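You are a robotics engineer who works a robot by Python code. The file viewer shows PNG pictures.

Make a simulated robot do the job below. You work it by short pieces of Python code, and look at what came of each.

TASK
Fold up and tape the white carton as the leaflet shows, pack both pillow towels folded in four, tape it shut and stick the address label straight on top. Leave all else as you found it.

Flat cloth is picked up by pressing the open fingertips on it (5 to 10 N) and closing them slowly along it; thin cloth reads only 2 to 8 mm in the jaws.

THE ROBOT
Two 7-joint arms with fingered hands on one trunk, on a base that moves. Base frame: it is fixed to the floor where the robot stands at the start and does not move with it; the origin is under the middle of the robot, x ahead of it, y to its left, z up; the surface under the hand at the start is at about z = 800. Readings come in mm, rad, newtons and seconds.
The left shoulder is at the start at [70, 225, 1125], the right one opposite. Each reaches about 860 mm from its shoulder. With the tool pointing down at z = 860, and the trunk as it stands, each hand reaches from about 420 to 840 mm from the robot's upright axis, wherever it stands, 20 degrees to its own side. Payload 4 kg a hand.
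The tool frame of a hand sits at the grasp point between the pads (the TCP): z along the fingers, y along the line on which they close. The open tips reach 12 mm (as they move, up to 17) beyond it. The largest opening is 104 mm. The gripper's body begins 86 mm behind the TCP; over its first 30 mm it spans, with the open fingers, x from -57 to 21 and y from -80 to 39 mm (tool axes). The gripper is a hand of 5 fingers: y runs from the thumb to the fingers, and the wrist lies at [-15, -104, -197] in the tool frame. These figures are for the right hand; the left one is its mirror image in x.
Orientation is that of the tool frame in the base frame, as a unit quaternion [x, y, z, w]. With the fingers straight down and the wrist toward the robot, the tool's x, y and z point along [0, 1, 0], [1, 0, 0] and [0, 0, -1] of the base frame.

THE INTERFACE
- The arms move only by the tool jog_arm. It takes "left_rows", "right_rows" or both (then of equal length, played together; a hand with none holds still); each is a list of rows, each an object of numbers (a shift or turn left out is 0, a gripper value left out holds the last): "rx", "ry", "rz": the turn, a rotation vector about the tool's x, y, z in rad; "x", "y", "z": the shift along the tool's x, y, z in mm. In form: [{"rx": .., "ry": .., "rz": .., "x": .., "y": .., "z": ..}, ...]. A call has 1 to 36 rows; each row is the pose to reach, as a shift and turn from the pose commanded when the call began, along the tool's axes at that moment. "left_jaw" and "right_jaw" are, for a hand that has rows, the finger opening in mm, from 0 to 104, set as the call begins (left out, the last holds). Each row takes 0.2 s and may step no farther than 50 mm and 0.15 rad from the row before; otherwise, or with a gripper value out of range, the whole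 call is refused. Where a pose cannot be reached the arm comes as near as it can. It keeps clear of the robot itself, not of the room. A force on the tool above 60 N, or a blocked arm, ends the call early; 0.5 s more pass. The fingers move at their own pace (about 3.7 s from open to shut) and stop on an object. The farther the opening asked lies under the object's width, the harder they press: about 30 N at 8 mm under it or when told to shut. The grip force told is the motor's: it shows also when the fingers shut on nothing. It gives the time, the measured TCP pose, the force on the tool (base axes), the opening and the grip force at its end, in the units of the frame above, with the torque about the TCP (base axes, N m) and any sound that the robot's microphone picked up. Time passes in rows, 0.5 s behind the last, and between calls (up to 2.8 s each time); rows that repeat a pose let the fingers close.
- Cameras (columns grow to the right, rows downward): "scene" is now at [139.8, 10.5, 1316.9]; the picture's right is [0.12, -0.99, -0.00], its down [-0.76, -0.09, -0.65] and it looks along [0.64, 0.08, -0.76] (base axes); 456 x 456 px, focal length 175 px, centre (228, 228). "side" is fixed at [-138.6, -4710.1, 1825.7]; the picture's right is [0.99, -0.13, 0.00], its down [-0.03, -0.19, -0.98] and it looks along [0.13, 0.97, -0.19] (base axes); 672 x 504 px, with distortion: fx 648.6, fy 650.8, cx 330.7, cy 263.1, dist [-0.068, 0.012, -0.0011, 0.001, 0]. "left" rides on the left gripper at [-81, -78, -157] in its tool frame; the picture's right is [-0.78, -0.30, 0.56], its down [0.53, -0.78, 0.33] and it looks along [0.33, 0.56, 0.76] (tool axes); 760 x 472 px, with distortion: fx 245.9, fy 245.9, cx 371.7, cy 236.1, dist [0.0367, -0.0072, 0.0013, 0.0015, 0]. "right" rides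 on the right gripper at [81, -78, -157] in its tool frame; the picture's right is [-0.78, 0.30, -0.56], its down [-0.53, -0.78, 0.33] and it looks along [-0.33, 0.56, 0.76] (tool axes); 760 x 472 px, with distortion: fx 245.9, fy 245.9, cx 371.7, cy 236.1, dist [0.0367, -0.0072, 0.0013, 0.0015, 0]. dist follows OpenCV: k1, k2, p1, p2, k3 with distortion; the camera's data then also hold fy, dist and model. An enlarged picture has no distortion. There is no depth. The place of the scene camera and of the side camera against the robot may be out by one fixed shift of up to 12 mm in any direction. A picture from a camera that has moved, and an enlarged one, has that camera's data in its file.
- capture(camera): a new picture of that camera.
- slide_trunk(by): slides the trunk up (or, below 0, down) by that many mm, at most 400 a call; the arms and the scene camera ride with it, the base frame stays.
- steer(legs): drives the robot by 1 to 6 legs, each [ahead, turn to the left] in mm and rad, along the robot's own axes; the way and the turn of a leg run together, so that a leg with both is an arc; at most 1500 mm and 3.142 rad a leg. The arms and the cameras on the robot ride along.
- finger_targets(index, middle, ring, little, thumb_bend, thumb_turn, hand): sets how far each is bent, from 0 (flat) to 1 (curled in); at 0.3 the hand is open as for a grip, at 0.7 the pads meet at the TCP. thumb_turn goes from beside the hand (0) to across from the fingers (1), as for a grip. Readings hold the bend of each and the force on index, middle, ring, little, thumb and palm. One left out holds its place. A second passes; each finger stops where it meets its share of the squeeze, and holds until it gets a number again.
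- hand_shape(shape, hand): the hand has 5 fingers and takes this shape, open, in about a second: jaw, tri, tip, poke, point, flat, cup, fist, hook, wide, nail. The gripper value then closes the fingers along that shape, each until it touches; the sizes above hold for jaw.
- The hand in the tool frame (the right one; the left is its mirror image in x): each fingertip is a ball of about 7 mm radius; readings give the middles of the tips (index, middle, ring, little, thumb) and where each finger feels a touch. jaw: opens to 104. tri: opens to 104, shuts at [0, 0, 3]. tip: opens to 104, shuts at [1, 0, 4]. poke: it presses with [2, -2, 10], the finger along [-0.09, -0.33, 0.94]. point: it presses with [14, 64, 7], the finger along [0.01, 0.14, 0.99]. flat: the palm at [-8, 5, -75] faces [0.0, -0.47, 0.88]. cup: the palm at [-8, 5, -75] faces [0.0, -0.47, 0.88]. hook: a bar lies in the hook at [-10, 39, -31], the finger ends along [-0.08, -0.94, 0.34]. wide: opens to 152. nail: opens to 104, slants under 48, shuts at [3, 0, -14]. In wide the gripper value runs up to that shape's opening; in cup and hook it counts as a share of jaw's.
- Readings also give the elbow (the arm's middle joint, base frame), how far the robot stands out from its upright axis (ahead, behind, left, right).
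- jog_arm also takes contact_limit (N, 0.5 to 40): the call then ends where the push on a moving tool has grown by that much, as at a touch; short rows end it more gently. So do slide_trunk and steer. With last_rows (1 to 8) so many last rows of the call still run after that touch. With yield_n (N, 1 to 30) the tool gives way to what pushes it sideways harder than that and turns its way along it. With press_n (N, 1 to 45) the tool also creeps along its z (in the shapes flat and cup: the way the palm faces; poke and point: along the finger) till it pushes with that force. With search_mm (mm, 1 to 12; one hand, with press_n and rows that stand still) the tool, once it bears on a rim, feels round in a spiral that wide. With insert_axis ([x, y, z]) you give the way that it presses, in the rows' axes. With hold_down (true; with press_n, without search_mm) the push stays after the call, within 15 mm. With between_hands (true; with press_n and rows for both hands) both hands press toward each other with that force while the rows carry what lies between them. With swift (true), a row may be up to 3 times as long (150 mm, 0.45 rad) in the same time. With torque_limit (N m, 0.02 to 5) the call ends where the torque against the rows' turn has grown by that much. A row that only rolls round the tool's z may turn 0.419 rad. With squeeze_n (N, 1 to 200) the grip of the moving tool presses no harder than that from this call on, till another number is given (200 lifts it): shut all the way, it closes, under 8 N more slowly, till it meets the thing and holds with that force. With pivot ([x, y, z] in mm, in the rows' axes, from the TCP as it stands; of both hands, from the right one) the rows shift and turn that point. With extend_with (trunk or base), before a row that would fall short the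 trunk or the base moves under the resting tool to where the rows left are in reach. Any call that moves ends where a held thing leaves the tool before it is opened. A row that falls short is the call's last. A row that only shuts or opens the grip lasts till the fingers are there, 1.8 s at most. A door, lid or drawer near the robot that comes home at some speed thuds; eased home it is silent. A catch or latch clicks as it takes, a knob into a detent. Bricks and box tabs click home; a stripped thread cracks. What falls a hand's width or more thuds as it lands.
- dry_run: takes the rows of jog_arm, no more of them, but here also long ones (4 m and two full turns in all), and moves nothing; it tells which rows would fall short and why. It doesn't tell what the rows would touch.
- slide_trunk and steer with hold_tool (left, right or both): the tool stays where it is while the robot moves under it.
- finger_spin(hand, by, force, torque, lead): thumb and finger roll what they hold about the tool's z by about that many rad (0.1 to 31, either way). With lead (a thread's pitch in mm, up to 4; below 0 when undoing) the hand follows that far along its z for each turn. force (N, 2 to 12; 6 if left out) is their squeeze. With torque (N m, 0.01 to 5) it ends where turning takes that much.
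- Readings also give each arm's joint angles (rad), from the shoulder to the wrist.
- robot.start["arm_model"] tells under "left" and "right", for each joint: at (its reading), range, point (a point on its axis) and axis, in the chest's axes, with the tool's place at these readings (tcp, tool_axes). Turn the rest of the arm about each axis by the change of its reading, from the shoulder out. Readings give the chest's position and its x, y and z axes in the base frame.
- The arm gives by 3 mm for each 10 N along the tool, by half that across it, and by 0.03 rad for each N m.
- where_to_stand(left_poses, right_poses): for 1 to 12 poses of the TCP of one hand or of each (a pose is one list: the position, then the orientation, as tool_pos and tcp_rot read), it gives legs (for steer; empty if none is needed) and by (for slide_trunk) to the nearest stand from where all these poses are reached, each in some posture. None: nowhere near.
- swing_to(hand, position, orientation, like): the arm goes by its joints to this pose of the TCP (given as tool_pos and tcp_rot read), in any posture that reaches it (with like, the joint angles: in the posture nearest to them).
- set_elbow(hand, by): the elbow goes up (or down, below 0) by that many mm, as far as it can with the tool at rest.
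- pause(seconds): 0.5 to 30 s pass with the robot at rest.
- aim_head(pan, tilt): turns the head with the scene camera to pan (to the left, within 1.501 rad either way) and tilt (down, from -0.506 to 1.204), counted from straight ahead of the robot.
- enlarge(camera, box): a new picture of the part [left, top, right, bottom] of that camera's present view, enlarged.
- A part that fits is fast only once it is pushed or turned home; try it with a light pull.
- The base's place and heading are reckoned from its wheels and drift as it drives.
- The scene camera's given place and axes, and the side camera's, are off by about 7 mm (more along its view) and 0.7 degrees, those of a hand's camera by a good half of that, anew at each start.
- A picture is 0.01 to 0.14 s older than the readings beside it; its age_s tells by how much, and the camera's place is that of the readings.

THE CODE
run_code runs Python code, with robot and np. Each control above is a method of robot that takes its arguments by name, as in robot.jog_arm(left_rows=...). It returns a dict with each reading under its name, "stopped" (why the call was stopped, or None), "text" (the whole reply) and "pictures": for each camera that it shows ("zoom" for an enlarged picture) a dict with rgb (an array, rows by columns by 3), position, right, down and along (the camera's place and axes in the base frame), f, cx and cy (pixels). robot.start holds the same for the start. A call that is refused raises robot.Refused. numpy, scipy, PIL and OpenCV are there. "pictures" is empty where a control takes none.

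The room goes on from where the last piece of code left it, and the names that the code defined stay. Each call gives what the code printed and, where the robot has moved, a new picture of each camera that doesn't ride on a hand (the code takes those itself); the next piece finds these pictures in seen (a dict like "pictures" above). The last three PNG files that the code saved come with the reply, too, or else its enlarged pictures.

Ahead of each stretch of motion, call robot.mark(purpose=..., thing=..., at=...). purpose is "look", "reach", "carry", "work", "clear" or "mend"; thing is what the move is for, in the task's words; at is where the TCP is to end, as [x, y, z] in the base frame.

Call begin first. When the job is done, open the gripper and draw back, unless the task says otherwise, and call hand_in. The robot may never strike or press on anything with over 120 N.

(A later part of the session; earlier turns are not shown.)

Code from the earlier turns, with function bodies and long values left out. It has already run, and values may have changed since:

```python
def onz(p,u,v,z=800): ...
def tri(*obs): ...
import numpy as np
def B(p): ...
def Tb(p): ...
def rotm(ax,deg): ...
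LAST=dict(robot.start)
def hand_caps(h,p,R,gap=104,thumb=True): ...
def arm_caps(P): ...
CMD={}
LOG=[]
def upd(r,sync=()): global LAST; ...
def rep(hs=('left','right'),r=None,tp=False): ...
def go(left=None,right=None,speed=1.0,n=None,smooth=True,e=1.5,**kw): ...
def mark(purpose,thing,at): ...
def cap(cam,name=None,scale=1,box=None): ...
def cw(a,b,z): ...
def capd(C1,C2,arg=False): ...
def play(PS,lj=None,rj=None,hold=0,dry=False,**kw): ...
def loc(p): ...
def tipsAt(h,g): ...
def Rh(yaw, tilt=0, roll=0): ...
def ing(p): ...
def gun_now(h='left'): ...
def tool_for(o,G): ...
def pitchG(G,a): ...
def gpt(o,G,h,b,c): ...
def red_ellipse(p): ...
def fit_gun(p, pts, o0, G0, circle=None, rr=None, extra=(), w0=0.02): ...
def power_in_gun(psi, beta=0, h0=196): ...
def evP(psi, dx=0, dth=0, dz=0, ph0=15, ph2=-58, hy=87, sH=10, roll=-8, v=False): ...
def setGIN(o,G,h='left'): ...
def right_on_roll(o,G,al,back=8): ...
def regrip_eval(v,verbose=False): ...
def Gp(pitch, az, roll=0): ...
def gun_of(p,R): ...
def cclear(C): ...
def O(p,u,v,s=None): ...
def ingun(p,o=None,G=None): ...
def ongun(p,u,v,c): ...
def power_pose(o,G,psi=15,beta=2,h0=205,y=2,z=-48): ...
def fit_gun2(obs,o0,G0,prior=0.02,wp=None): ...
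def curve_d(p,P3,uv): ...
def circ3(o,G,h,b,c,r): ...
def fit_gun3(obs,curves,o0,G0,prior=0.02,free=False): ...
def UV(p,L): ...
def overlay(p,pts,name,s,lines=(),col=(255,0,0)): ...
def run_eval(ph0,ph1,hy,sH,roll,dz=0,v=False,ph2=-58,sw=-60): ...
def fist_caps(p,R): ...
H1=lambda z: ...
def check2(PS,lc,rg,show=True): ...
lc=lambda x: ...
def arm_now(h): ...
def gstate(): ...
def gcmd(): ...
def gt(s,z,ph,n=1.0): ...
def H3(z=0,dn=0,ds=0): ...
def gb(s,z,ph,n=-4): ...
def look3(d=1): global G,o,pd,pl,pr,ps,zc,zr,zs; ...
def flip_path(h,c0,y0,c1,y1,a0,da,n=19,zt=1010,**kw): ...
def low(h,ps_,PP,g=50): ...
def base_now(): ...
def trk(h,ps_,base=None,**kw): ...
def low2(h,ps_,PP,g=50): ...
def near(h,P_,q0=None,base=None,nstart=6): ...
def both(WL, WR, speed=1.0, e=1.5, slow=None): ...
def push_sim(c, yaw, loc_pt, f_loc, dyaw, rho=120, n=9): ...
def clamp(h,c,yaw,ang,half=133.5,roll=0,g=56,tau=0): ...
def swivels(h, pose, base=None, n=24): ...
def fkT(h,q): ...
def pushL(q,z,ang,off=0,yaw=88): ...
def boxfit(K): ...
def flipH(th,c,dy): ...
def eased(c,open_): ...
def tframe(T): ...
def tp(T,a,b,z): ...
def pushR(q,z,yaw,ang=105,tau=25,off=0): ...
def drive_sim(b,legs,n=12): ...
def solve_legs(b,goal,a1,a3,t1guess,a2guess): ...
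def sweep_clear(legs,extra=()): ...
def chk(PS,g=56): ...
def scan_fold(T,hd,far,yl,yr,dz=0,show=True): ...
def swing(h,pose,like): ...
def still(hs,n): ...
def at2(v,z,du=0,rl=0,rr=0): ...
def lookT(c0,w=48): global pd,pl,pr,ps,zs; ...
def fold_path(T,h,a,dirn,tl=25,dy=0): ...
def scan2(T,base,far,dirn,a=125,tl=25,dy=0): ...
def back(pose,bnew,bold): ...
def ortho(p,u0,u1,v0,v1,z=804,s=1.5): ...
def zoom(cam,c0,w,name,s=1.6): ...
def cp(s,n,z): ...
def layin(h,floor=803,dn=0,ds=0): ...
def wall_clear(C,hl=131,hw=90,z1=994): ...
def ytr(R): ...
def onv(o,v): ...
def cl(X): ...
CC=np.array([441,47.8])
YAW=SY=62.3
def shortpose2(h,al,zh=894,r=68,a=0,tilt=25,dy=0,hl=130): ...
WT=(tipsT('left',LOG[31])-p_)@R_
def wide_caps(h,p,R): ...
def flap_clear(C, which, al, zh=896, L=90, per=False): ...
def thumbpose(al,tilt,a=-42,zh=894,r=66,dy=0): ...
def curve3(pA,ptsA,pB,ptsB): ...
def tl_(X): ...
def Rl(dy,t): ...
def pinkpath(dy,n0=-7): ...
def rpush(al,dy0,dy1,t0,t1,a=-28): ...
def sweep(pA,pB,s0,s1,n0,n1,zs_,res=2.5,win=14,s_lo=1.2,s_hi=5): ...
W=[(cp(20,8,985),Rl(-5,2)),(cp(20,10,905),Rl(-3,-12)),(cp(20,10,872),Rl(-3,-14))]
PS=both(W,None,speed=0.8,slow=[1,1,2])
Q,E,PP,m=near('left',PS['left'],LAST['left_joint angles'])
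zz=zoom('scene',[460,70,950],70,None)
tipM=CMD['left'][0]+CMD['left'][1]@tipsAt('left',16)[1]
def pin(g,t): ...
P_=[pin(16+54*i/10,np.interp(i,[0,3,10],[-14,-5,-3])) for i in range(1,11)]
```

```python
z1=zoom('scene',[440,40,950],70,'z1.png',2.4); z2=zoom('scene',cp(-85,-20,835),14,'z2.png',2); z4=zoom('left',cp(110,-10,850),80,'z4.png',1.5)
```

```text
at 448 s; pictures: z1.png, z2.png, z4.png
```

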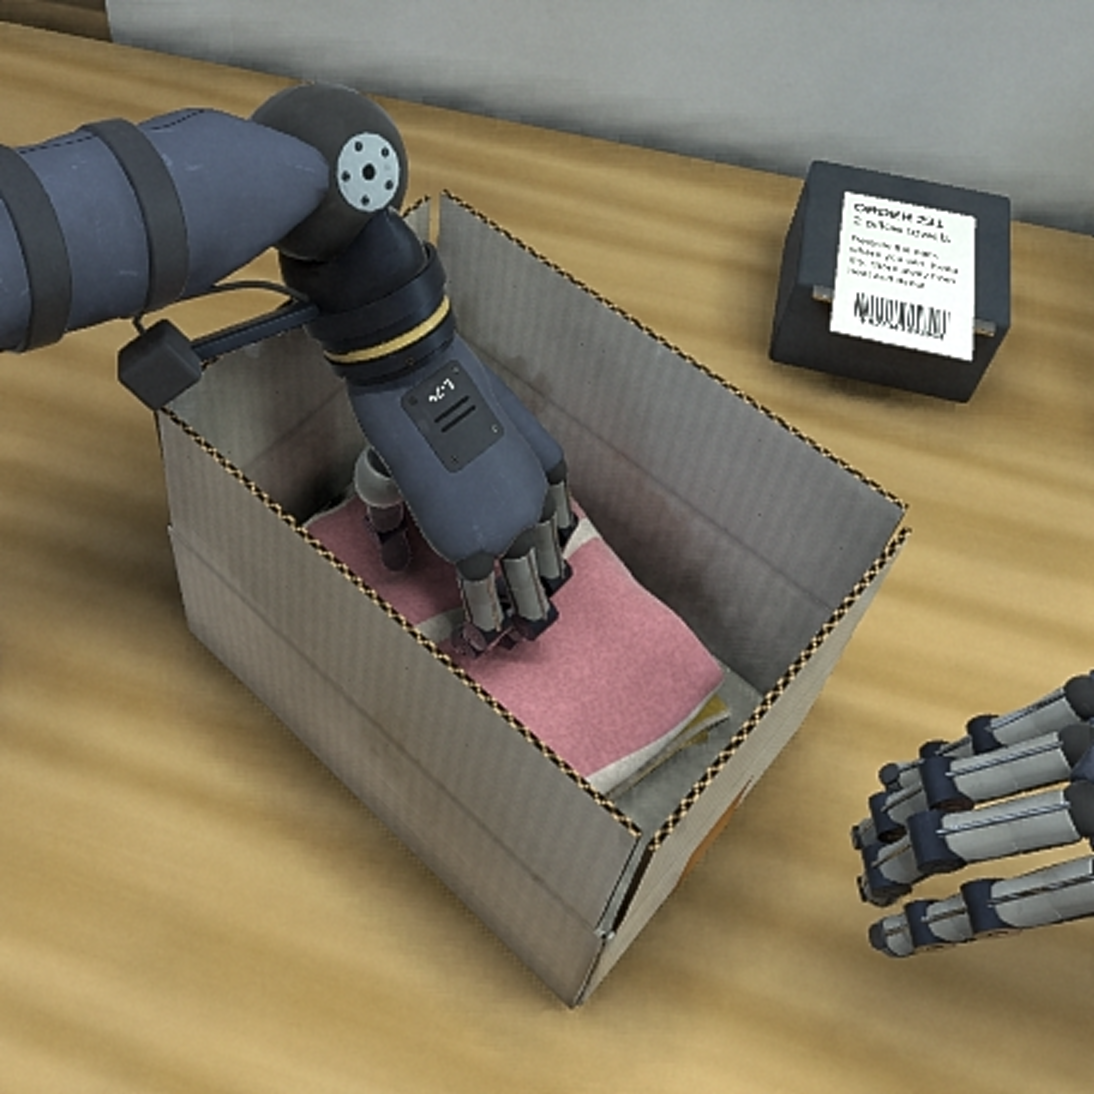

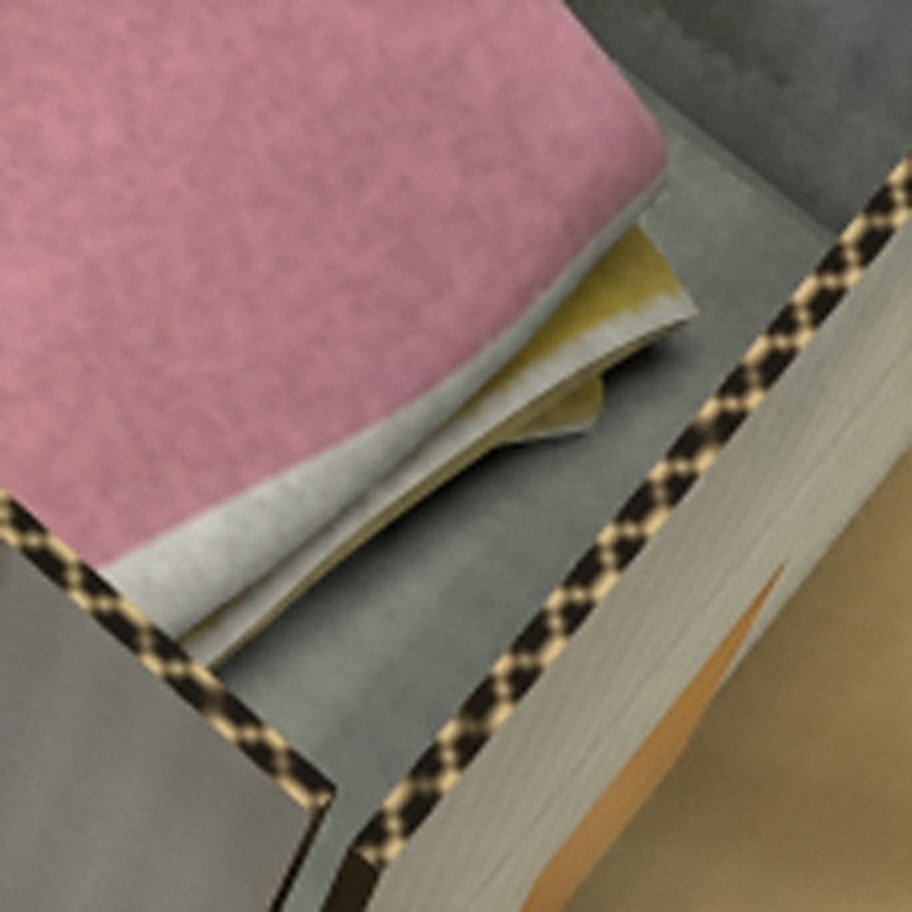

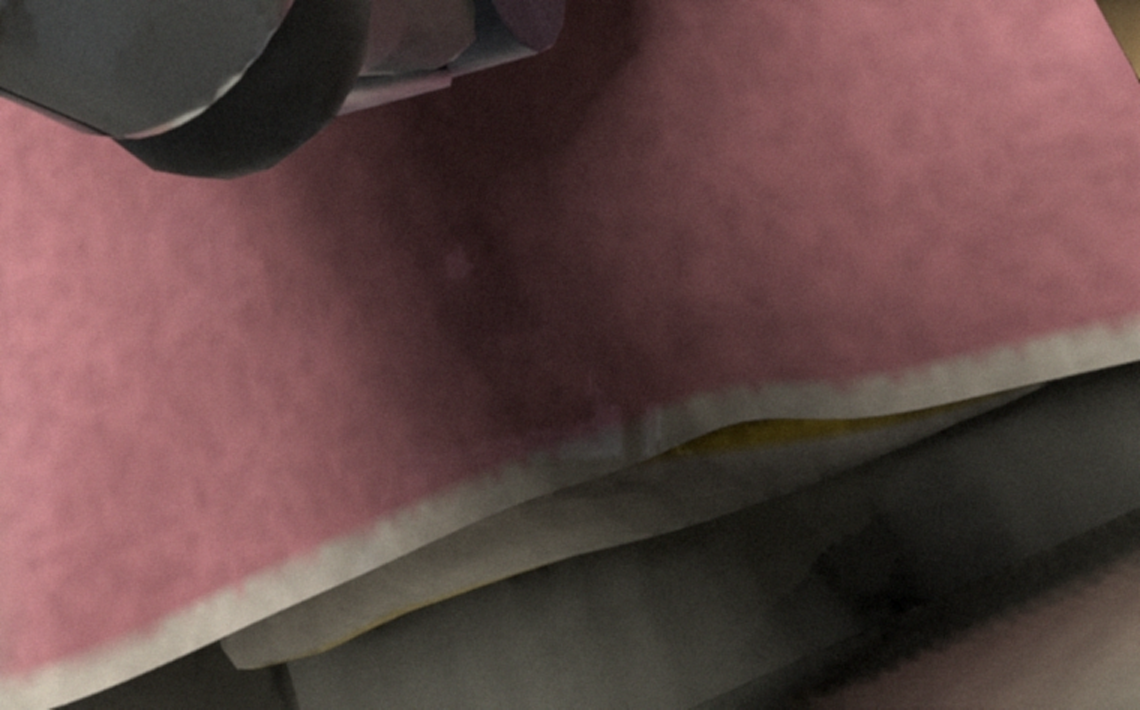

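```python
z1['S']=2.4
K={k:onz(*O(z1,*q),992) for k,q in {'NL':(160,408),'FL':(438,192),'NR':(645,842),'FR':(908,518)}.items()}; print(boxfit(K))
K0={k:onz(*O(z1,*q),992) for k,q in {'NL':(178,432),'FL':(456,209),'NR':(690,877),'FR':(942,538)}.items()}; print(boxfit(K0))
CC=CC+(boxfit(K)[0]-boxfit(K0)[0])[:2]; YAW=SY=SY+(boxfit(K)[1]+boxfit(K)[2]-boxfit(K0)[1]-boxfit(K0)[2])/2; RC_=rotm('z',SY-90); print(CC,SY,cl(CMD['left'][0]))
l0=CMD['left']
W=[(l0[0]+[0,0,40],l0[1]),(cp(35,15,985),Rl(-3,8)),(cp(62,32,1040),Rl(0,22))]
PS=both(W,None,speed=0.9)
Q,E,PP,m=near('left',PS['left'],LAST['left_joint angles']); wc=[wall_clear(hand_caps('left',*p,70)+arm_caps(P))[0] for p,P in zip(PS['left'],PP)]; print(wc)
if min(wc[1:])>0 and chk(PS,70):
    mark('clear','pink pillow towel',W[-1][0]); play(PS); rep(('left',))
    pl=cap('left','l.png',1.5); z1=zoom('scene',[450,60,950],70,'z1.png',2.4)
```

```text
(array([451.6,  59.6, 992. ]), np.float64(61.4), np.float64(63.8), np.float64(257.4), np.float64(177.1))
(array([443.9,  46.5, 992. ]), np.float64(62.2), np.float64(64.5), np.float64(258.9), np.float64(177.3))
[448.7  60.9] 61.54999999999999 [ 33.  10. 859.]
[5, 25, 38, 40, 37, 32, 31]
left err 0.0 m 0.33 low (58, 0, 4) [1.19, 0.3, -1.15, 1.1, 2.15, -1.68, -1.53]
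dry 7 rows: every row is in reach
t 450.1 stopped: None chest z 1276.9 {}
  left tcp [ 449.8  130.2 1040.1] err [-0.3 -0.5  0.1] aerr 0.004 F [-0.7 -2.4 -0.8] M [0.21, 0.01, -0.35] gap 67.1 grip 0.0 ff [0.0, 0.1, 0.0, 0.0, 0.1, 0.0]
    q [1.27, 0.33, -1.31, 1.11, 2.27, -1.6, -1.58] elb [ 257.  394. 1187.]
  >> left joints allow a turn about the tool's z of: [1.396, -4.712]
  >> stops so far: 1, the hardest at 68 N
at 450 s; pictures: scene, side, l.png, z1.png
```

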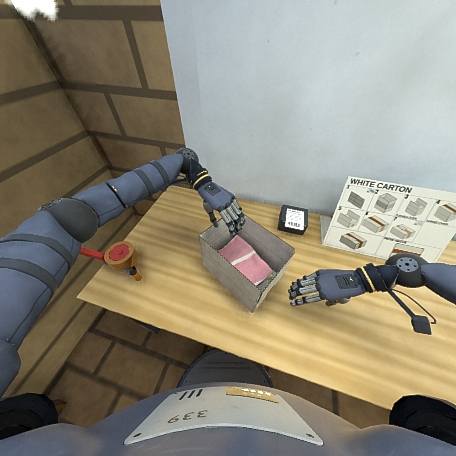

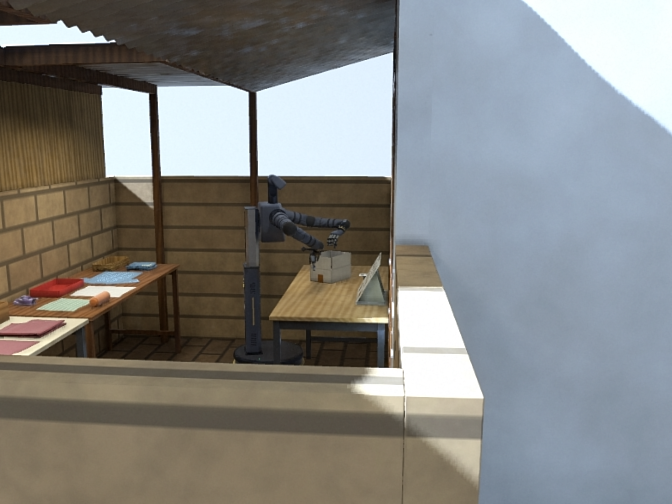

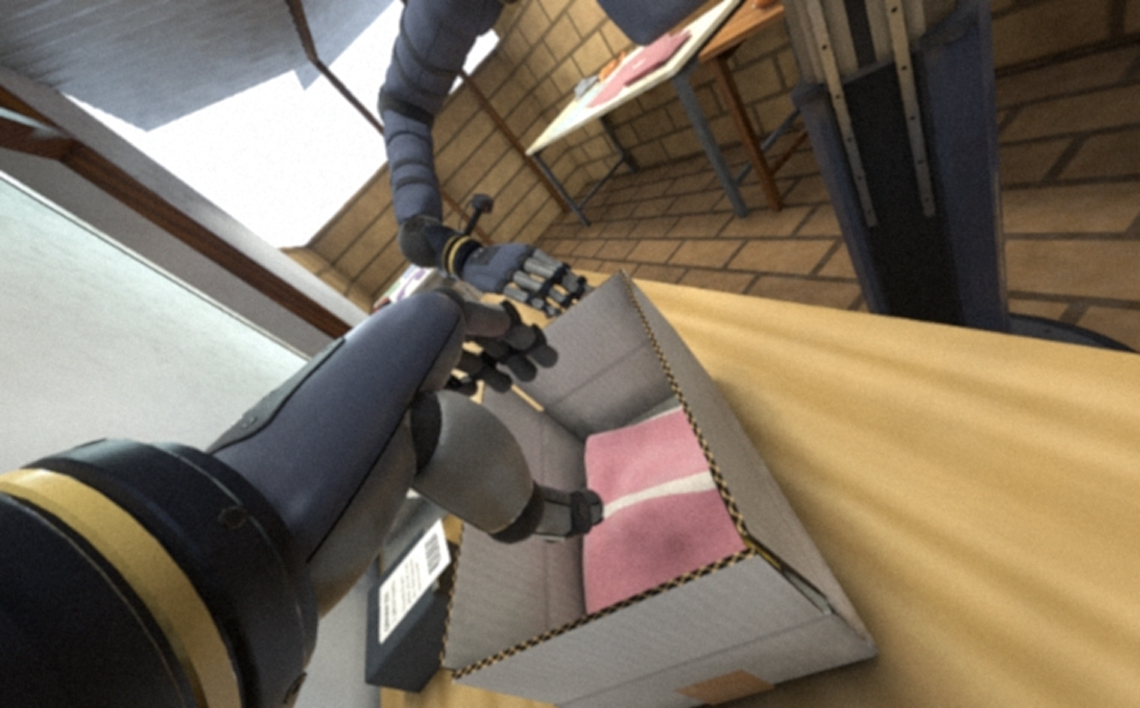

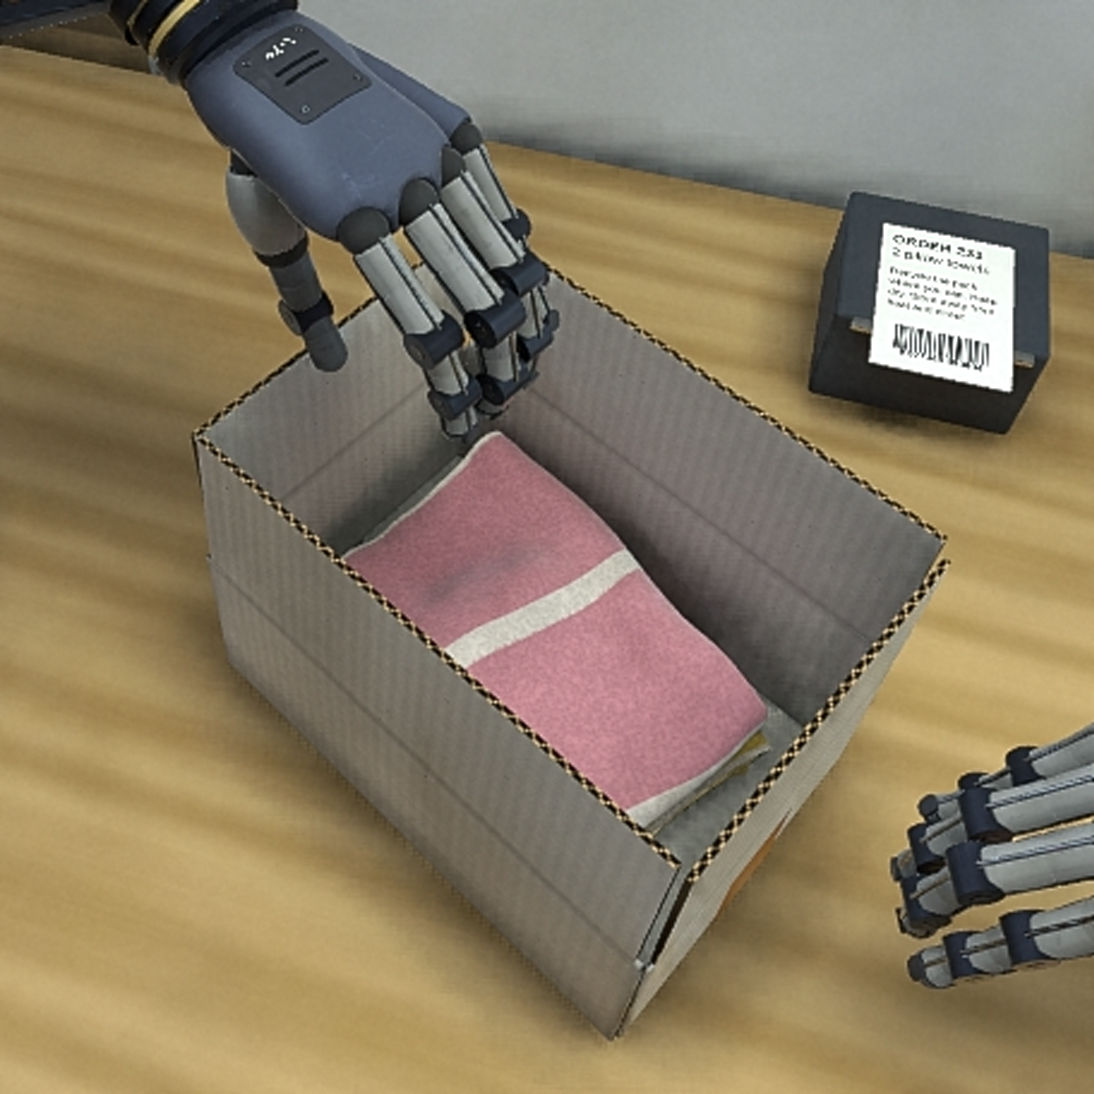

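```python
z1['S']=2.4
for r_ in curve3(z1,[(462,652),(500,630),(550,607),(600,580),(630,562)],pl,[(712,480),(680,486),(650,493),(625,501),(603,510),(585,520)]): print(r_)
X,e=tri(O(z1,765,715),O(pl,586,439)); print('fold spine',cl(X),e)
for k,(a,b_) in {'NL':((196,436),(752,545)),'NR':((686,872),(623,272))}.items():
    X,e=tri(O(z1,*a),O(pl,*b_)); print(k,cl(X),e)
X,e=tri(O(z1,229,662),O(pl,876,655)); print('NL bottom',cl(X),e)
X,e=tri(O(z1,208,557),O(pl,833,612)); print('NL hinge',cl(X),e)
X,e=tri(O(z1,617,1038),O(pl,714,381)); print('NR bottom',cl(X),e)
z2=zoom('left',cp(0,0,860),110,'z2.png',1.5); z3=zoom('scene',cp(10,-10,860),34,'z3.png',2)
```

```text
([19.0, 32.0, 878.0], 0.1)
([14.0, 10.0, 878.0], 0.0)
([7.0, -18.0, 873.0], 0.0)
([2.0, -50.0, 867.0], 0.1)
([-0.0, -72.0, 862.0], 0.4)
fold spine [-96. -57. 856.] [1.8, 1.8]
NL [125.  87. 995.] [0.3, 0.3]
NR [-131.   86.  991.] [1.5, 1.5]
NL bottom [125.  92. 806.] [0.4, 0.4]
NL hinge [126.  92. 906.] [0.2, 0.2]
NR bottom [-133.   91.  801.] [3.6, 3.6]
at 450 s; pictures: z2.png, z3.png
```

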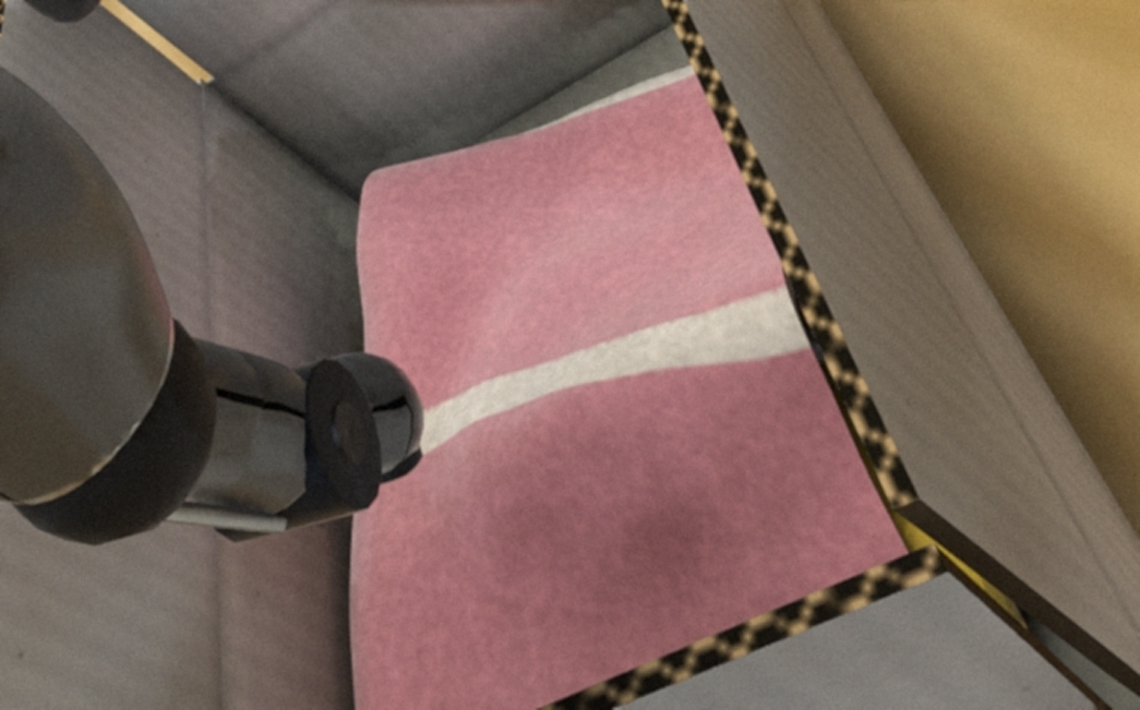

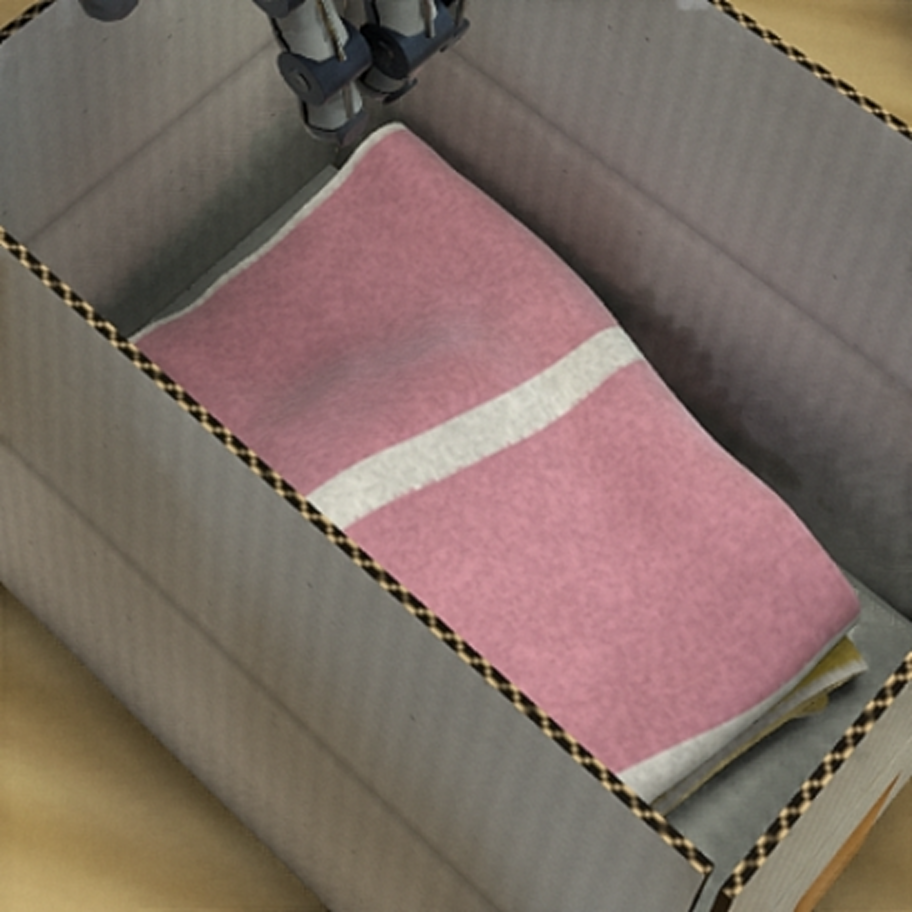

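```python
CC=np.array([447.4,58.5]); YAW=SY=61.6; RC_=rotm('z',SY-90); ZL,ZS=904,901; TOP=908
def TH(al,tl=38,a=-52): return thumbpose(al,tl,a=a,zh=ZS)
def RS(al):
    f=np.clip(al/108,0,1); return shortpose2('right',al,zh=ZS,dy=45-17*f,tilt=14+4*f,a=-35)
def LH(z=882,a=-56): return (cw(a,1,z),Rh(SY+180,-0.8))
GR=80; TR=tipsAt('right',GR)
def RF(al,s=25,r=64,dy=53,t0=8,t1=14):
    t=np.radians(al); R=Rh(SY+dy,t0+(t1-t0)*np.clip(al/90,0,1)); e=RC_@np.array([-np.sin(t),0,np.cos(t)]); n=RC_@np.array([np.cos(t),0,np.sin(t)]); vv=RC_@[0,1,0]
    T=TR[:4]@R.T; d=T@n; w=np.exp(-(d-d.min())/2.0); w/=w.sum()
    return cw(90,s,ZL)+n*(11-d.min())+e*(r-w@(T@e))-vv*(w@(T@vv)),R
def LN(al,s=-25,r=68,dy=40,tl=5):
    t=np.radians(al); R=Rh(SY+180+dy,tl); e=RC_@np.array([np.sin(t),0,np.cos(t)]); n=RC_@np.array([-np.cos(t),0,np.sin(t)]); vv=RC_@[0,1,0]
    T=WT[:4]@R.T; d=T@n; w=np.exp(-(d-d.min())/2.0); w/=w.sum()
    return cw(-90,s,ZL)+n*(11-d.min())+e*(r-w@(T@e))-vv*(w@(T@vv)),R
CL=lambda p:wide_caps('left',*p); CR=lambda p,g=GR:hand_caps('right',*p,g)
b=base_now()
print('hold',[flap_clear(CL(LH()),w,a_,zh=ZL) for w,a_ in(('near',0),('far',45),('far',55),('far',60),('far',65))])
for al in (-10,0,20,40,55,60): print('A',al,round(capd(CL(LH()),CR(RF(al)))),flap_clear(CR(RF(al)),'far',max(al,0),zh=ZL))
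p=RF(90); print('B tips',[loc(p[0]+p[1]@t).round().tolist() for t in TR])
for al in (-10,0,30,60,75,90):
    q=LN(al); print('C',al,round(capd(CL(q),CR(p))),flap_clear(CL(q),'near',max(al,0),zh=ZL),flap_clear(CR(p),'near',max(al,0),zh=ZL),loc(q[0]+q[1]@WT[4]).round())
for h,P_ in (('left',[TH(a) for a in(-12,0,40,80,108)]+[LH()]),('left',[LN(a) for a in(-10,0,30,60,90)]),('right',[RS(a) for a in(-12,0,40,80,108)]),('right',[RF(a) for a in(-10,0,30,60,90)])):
    Q,E,PP,m=near(h,P_,LAST[h+'_joint angles']); print(h,E.round(),round(m,2),Q[:,3].round(2),Q[:,5].round(2),low2(h,P_,PP,100))
```

```text
hold [(8, 7), (19, 19), (11, 19), (10, 19), (7, 18)]
A -10 100 (6, 5)
A 0 90 (-5, 5)
A 20 67 (1, 4)
A 40 47 (1, 4)
A 55 35 (2, 4)
A 60 31 (2, 4)
B tips [[19.0, 16.0, 915.0], [30.0, 30.0, 915.0], [40.0, 43.0, 919.0], [53.0, 53.0, 935.0], [97.0, -34.0, 893.0]]
C -10 122 (15, 17) (95, 5) [-251.   67.  933.]
C 0 112 (3, 17) (95, 5) [-239.   67.  937.]
C 30 71 (2, 12) (56, 6) [-197.   80.  948.]
C 60 34 (1, 12) (19, 5) [-163.   86.  933.]
C 75 16 (1, 12) (9, 5) [-148.   91.  919.]
C 90 -2 (2, 4) (13, 4) [-132.   99.  903.]
left [0. 0. 0. 0. 0. 0.] 0.21 [0.9 0.9 1.1 1.1 1.  1.4] [-1.8 -1.8 -1.7 -1.6 -1.6 -1.4] (71, 5, 4)
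left [0. 0. 0. 0. 0.] 0.32 [2.2 2.2 2.  1.9 1.7] [-0.7 -0.8 -0.8 -0.9 -0.9] (79, 4, 20)
right [0. 0. 0. 0. 0.] 0.37 [2.1 2.1 2.1 2.1 2. ] [-0.7 -0.7 -0.6 -0.5 -0.4] (47, 4, 20)
right [0. 0. 0. 0. 0.] 0.69 [1.1 1.2 1.3 1.4 1.4] [-1.3 -1.3 -1.2 -1.2 -1.1] (84, 4, 20)
at 450 s; pictures: none, as the robot has not moved
```

```python
mark('reach','short top flaps',TH(-8)[0])
upd(robot.hand_shape(shape='wide',hand='left')); print(LAST['left_finger_gap'],LAST['t'])
a0=TH(-10); WL=[(a0[0]+[0,0,52],Rh(SY+180,32)),a0]; r_=RS(-8); WR=[((CMD['right'][0]+r_[0])/2,r_[1]),r_]
PS=both(WL,WR,speed=0.7)
wc=[wall_clear(CL(p))[0] for p in PS['left']]; print(wc,[wall_clear(CR(p,100))[0] for p in PS['right']],[loc(p[0]+p[1]@WT[4]).round().tolist() for p in PS['left']])
if min(wc)>-3 and chk(PS,100):
    play(PS,lj=152); rep(tp=True)
    lookT(cp(0,0,950)); z1=zoom('scene',[450,60,950],75,'z1.png',2.4)
```

```text
151.1 451.0
[26, 30, 27, 12, 6, 6] [29, 23, 17, 9, 4, 3] [[-36.0, 150.0, 1027.0], [-47.0, 154.0, 1029.0], [-52.0, 155.0, 1025.0], [-52.0, 153.0, 1001.0], [-52.0, 152.0, 973.0], [-52.0, 151.0, 964.0]]
left err 0.0 m 0.17 low (157, 5, 20) [1.05, 0.26, -1.04, 0.87, 2.23, -1.83, -1.71]
right err 0.0 m 0.37 low (111, 4, 20) [0.63, 1.42, -1.2, 2.14, 2.12, -0.73, -1.41]
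gap 168
dry 6 rows: every row is in reach
t 453.3 stopped: None chest z 1276.4 {}
  left tcp [ 437.4  148.8 1002.7] err [-0.4 -0.8 -0.1] aerr 0.004 F [-2.7 -1.4  2. ] M [0.31, -0.28, 0.04] gap 151.9 grip 0.1 ff [0.0, 0.0, 0.0, 0.0, 0.1, 0.1]
    q [1.13, 0.3, -1.26, 0.88, 2.41, -1.76, -1.77] elb [ 247.  382. 1146.]
    tips [[406.1, 101.7, 1065.0], [420.0, 92.8, 1063.6], [435.4, 86.2, 1067.4], [460.4, 93.6, 1080.8], [473.9, 214.3, 962.8]]
  right tcp [ 344.  -130.6  934.2] err [ 0.3 -0.4 -0.3] aerr 0.007 F [ 1.4 -2.5  1.5] M [0.16, 0.23, 0.07] gap 95.7 grip 0.0 ff [0.0, 0.0, 0.0, 0.0, 0.0, 0.0]
    q [0.8, 1.43, -1.38, 2.14, 2.15, -0.72, -1.44] elb [ 252. -507. 1233.]
    tips [[322.0, -78.3, 945.3], [338.0, -73.8, 944.3], [354.1, -70.0, 948.0], [371.9, -73.3, 963.6], [360.5, -184.0, 918.7]]
  >> left joints allow a turn about the tool's z of: [0.524, -4.887]
  >> right joints allow a turn about the tool's z of: [0.524, -2.967]
  >> stops so far: 1, the hardest at 68 N
at 453 s; pictures: scene, side, r.png, zs.png, z1.png
```

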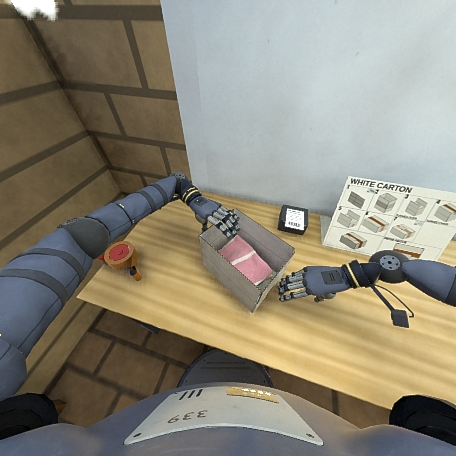

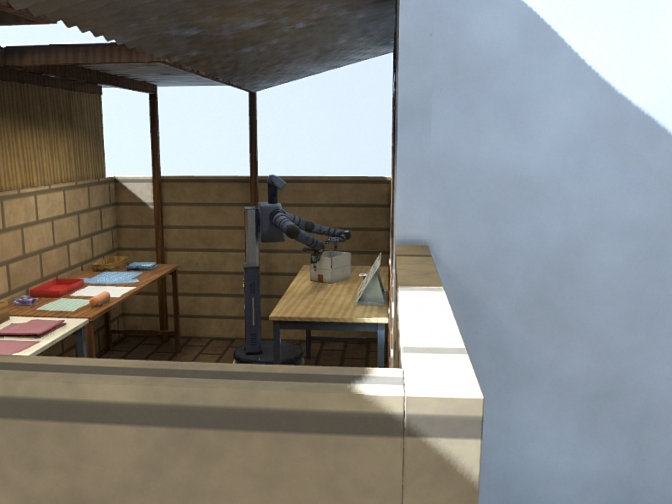

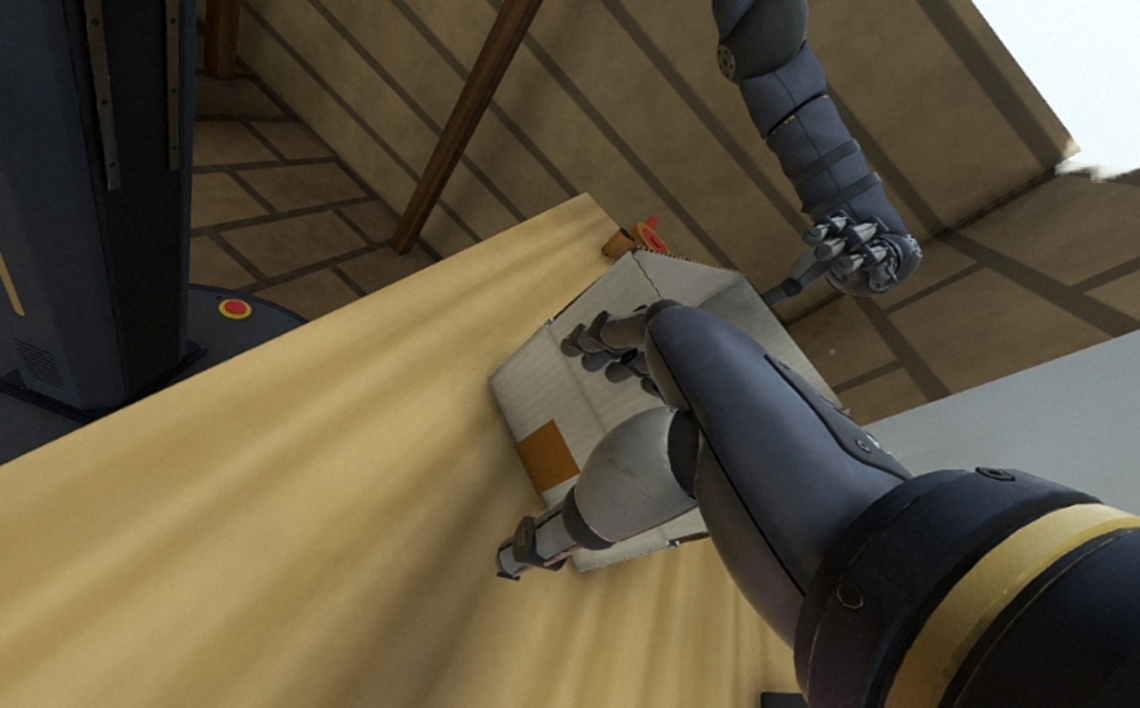

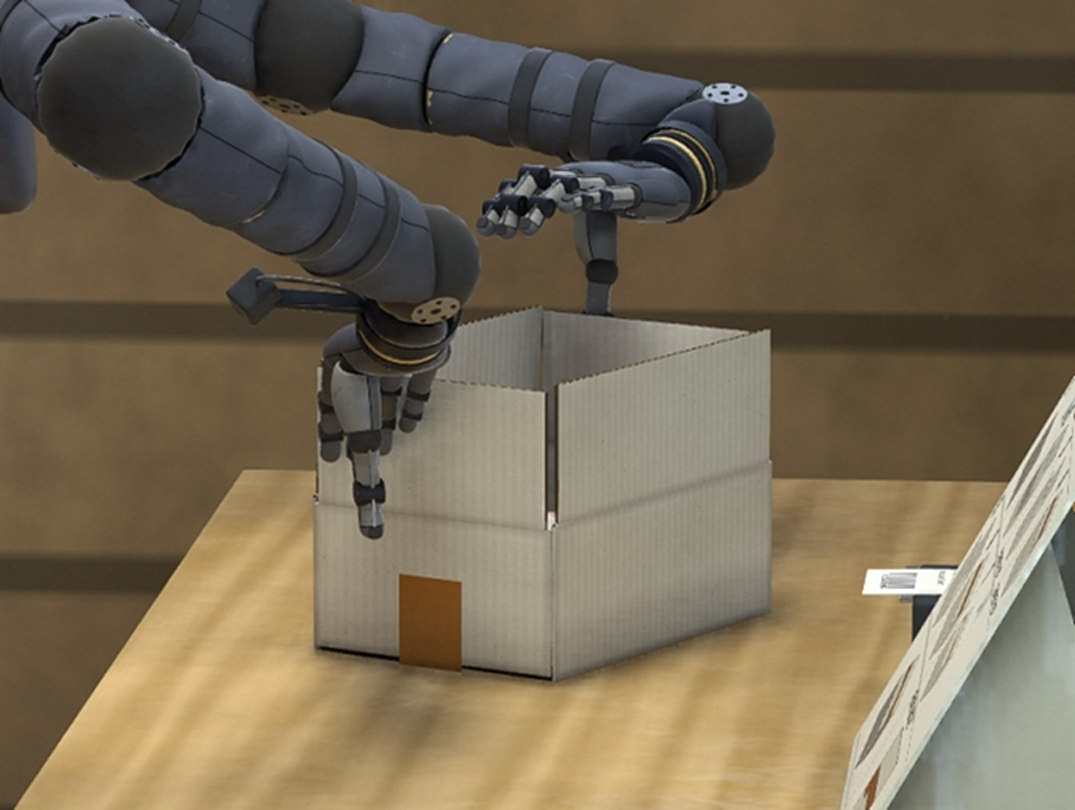

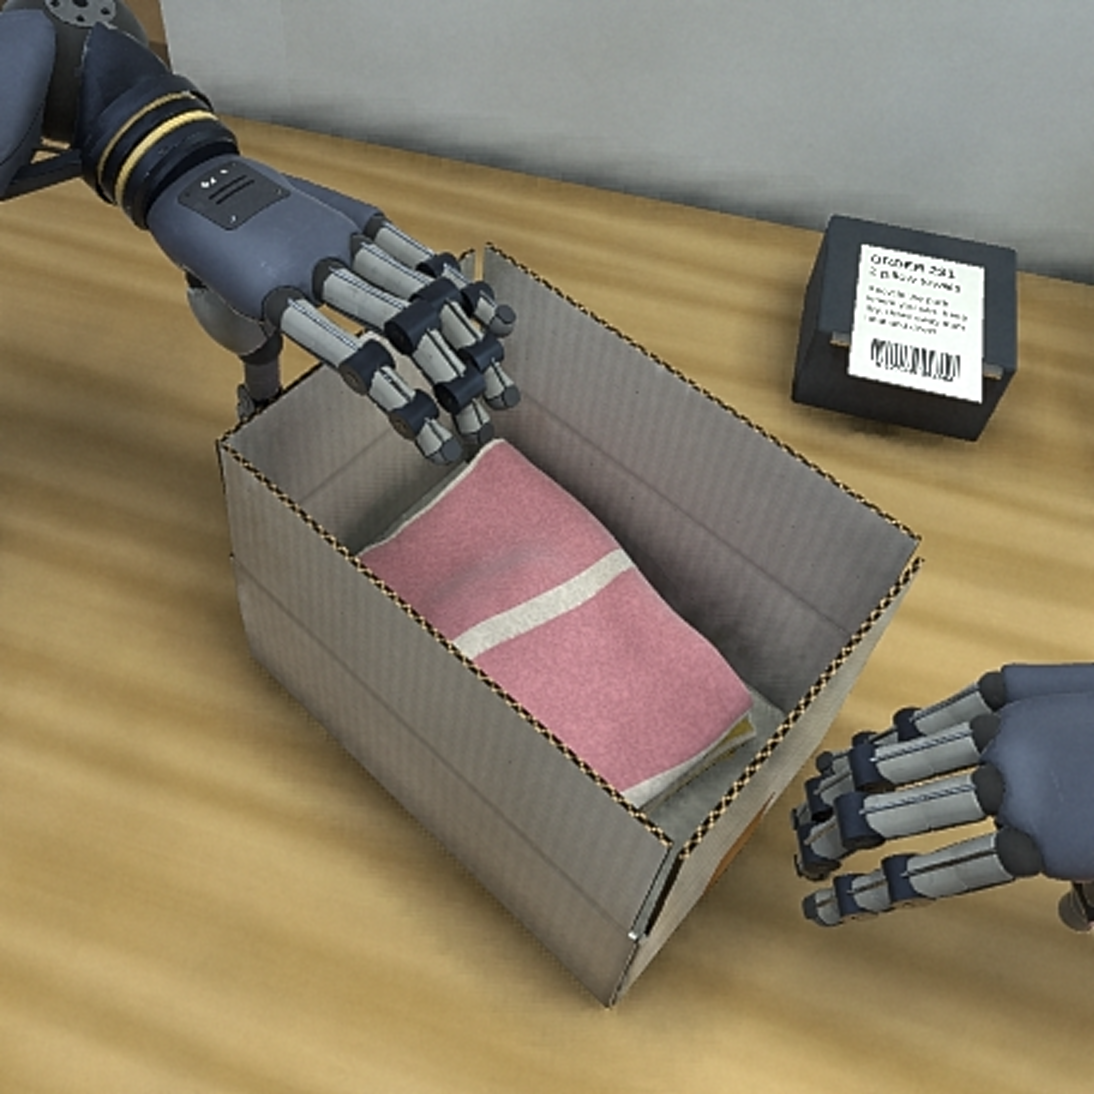

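```python
def RS(al):
    f=np.clip(al/108,0,1); return shortpose2('right',al,zh=ZS,dy=45-17*f,tilt=14+4*f,a=-50+10*f)
als=(5,25,45,65,85,108)
PS=both([TH(a) for a in als],[RS(a) for a in als],speed=0.3)
print([min(flap_clear(CR(p,100),w,0,zh=ZL) for w in('far','near'))[0] for p in PS['right']],[min(flap_clear(CL(p),w,0,zh=ZL) for w in('far','near'))[0] for p in PS['left']],min(capd(CL(a),CR(b_,100)) for a,b_ in zip(PS['left'],PS['right'])))
if chk(PS,100):
    mark('work','short top flaps',TH(108)[0]); play(PS,contact_limit=14); rep(tp=True)
    lookT(cp(0,0,950)); z1=zoom('scene',[450,60,950],75,'z1.png',2.4)
```

```text
[50, 38, 27, 20, 18, 18, 19, 19, 20, 21, 21, 22, 23, 23] [30, 27, 26, 26, 26, 24, 22, 21, 20, 20, 19, 14, 12, 11] 22.405676913557286
left err 0.0 m 0.23 low (83, 13, 20) [0.84, 0.21, -1.02, 1.02, 2.09, -1.66, -1.71]
right err 0.0 m 0.32 low (47, 13, 20) [0.47, 1.09, -1.14, 2.04, 1.58, -0.44, -0.85]
gap 8
dry 14 rows: every row is in reach
t 455.2 stopped: stopped in row 4 (left hand): the force on the tool changed by as much as was asked; the commanded pose now lies on the row's line, as far along as the tool got chest z 1276.3 {}
  left tcp [ 432.6  140.8 1006.4] err [0.4 1.8 0.7] aerr 0.014 F [0.  6.6 1.7] M [0.33, -0.34, 0.05] gap 151.9 grip 0.1 ff [0.0, 0.0, 0.0, 0.0, 8.6, 0.1]
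    q [1.12, 0.32, -1.25, 0.95, 2.4, -1.72, -1.72] elb [ 243.  387. 1144.]
    tips [[401.8, 92.9, 1068.3], [415.8, 84.1, 1066.8], [431.2, 77.6, 1070.5], [456.1, 85.1, 1083.9], [468.6, 207.8, 968.4]]
  right tcp [ 334.4 -113.5  937.4] err [-4.  -2.4 -1.3] aerr 0.006 F [-1.5 -9.8 -0.5] M [0.21, 0.25, 0.04] gap 95.7 grip 0.0 ff [0.0, 0.0, 0.1, 9.1, 0.1, 0.0]
    q [0.79, 1.41, -1.38, 2.19, 2.08, -0.66, -1.34] elb [ 255. -504. 1229.]
    tips [[313.8, -60.6, 948.9], [329.8, -56.5, 947.8], [346.6, -50.1, 951.7], [361.4, -55.9, 967.5], [349.6, -167.2, 921.5]]
  >> left joints allow a turn about the tool's z of: [1.047, -4.887]
  >> right joints allow a turn about the tool's z of: [0.349, -3.491]
  >> stops so far: 1, the hardest at 68 N
  >> stopped in row 4 (left hand): the force on the tool changed by as much as was asked; the commanded pose now lies on the row's line, as far along as the tool got
at 455 s; pictures: scene, side, r.png, zs.png, z1.png
```

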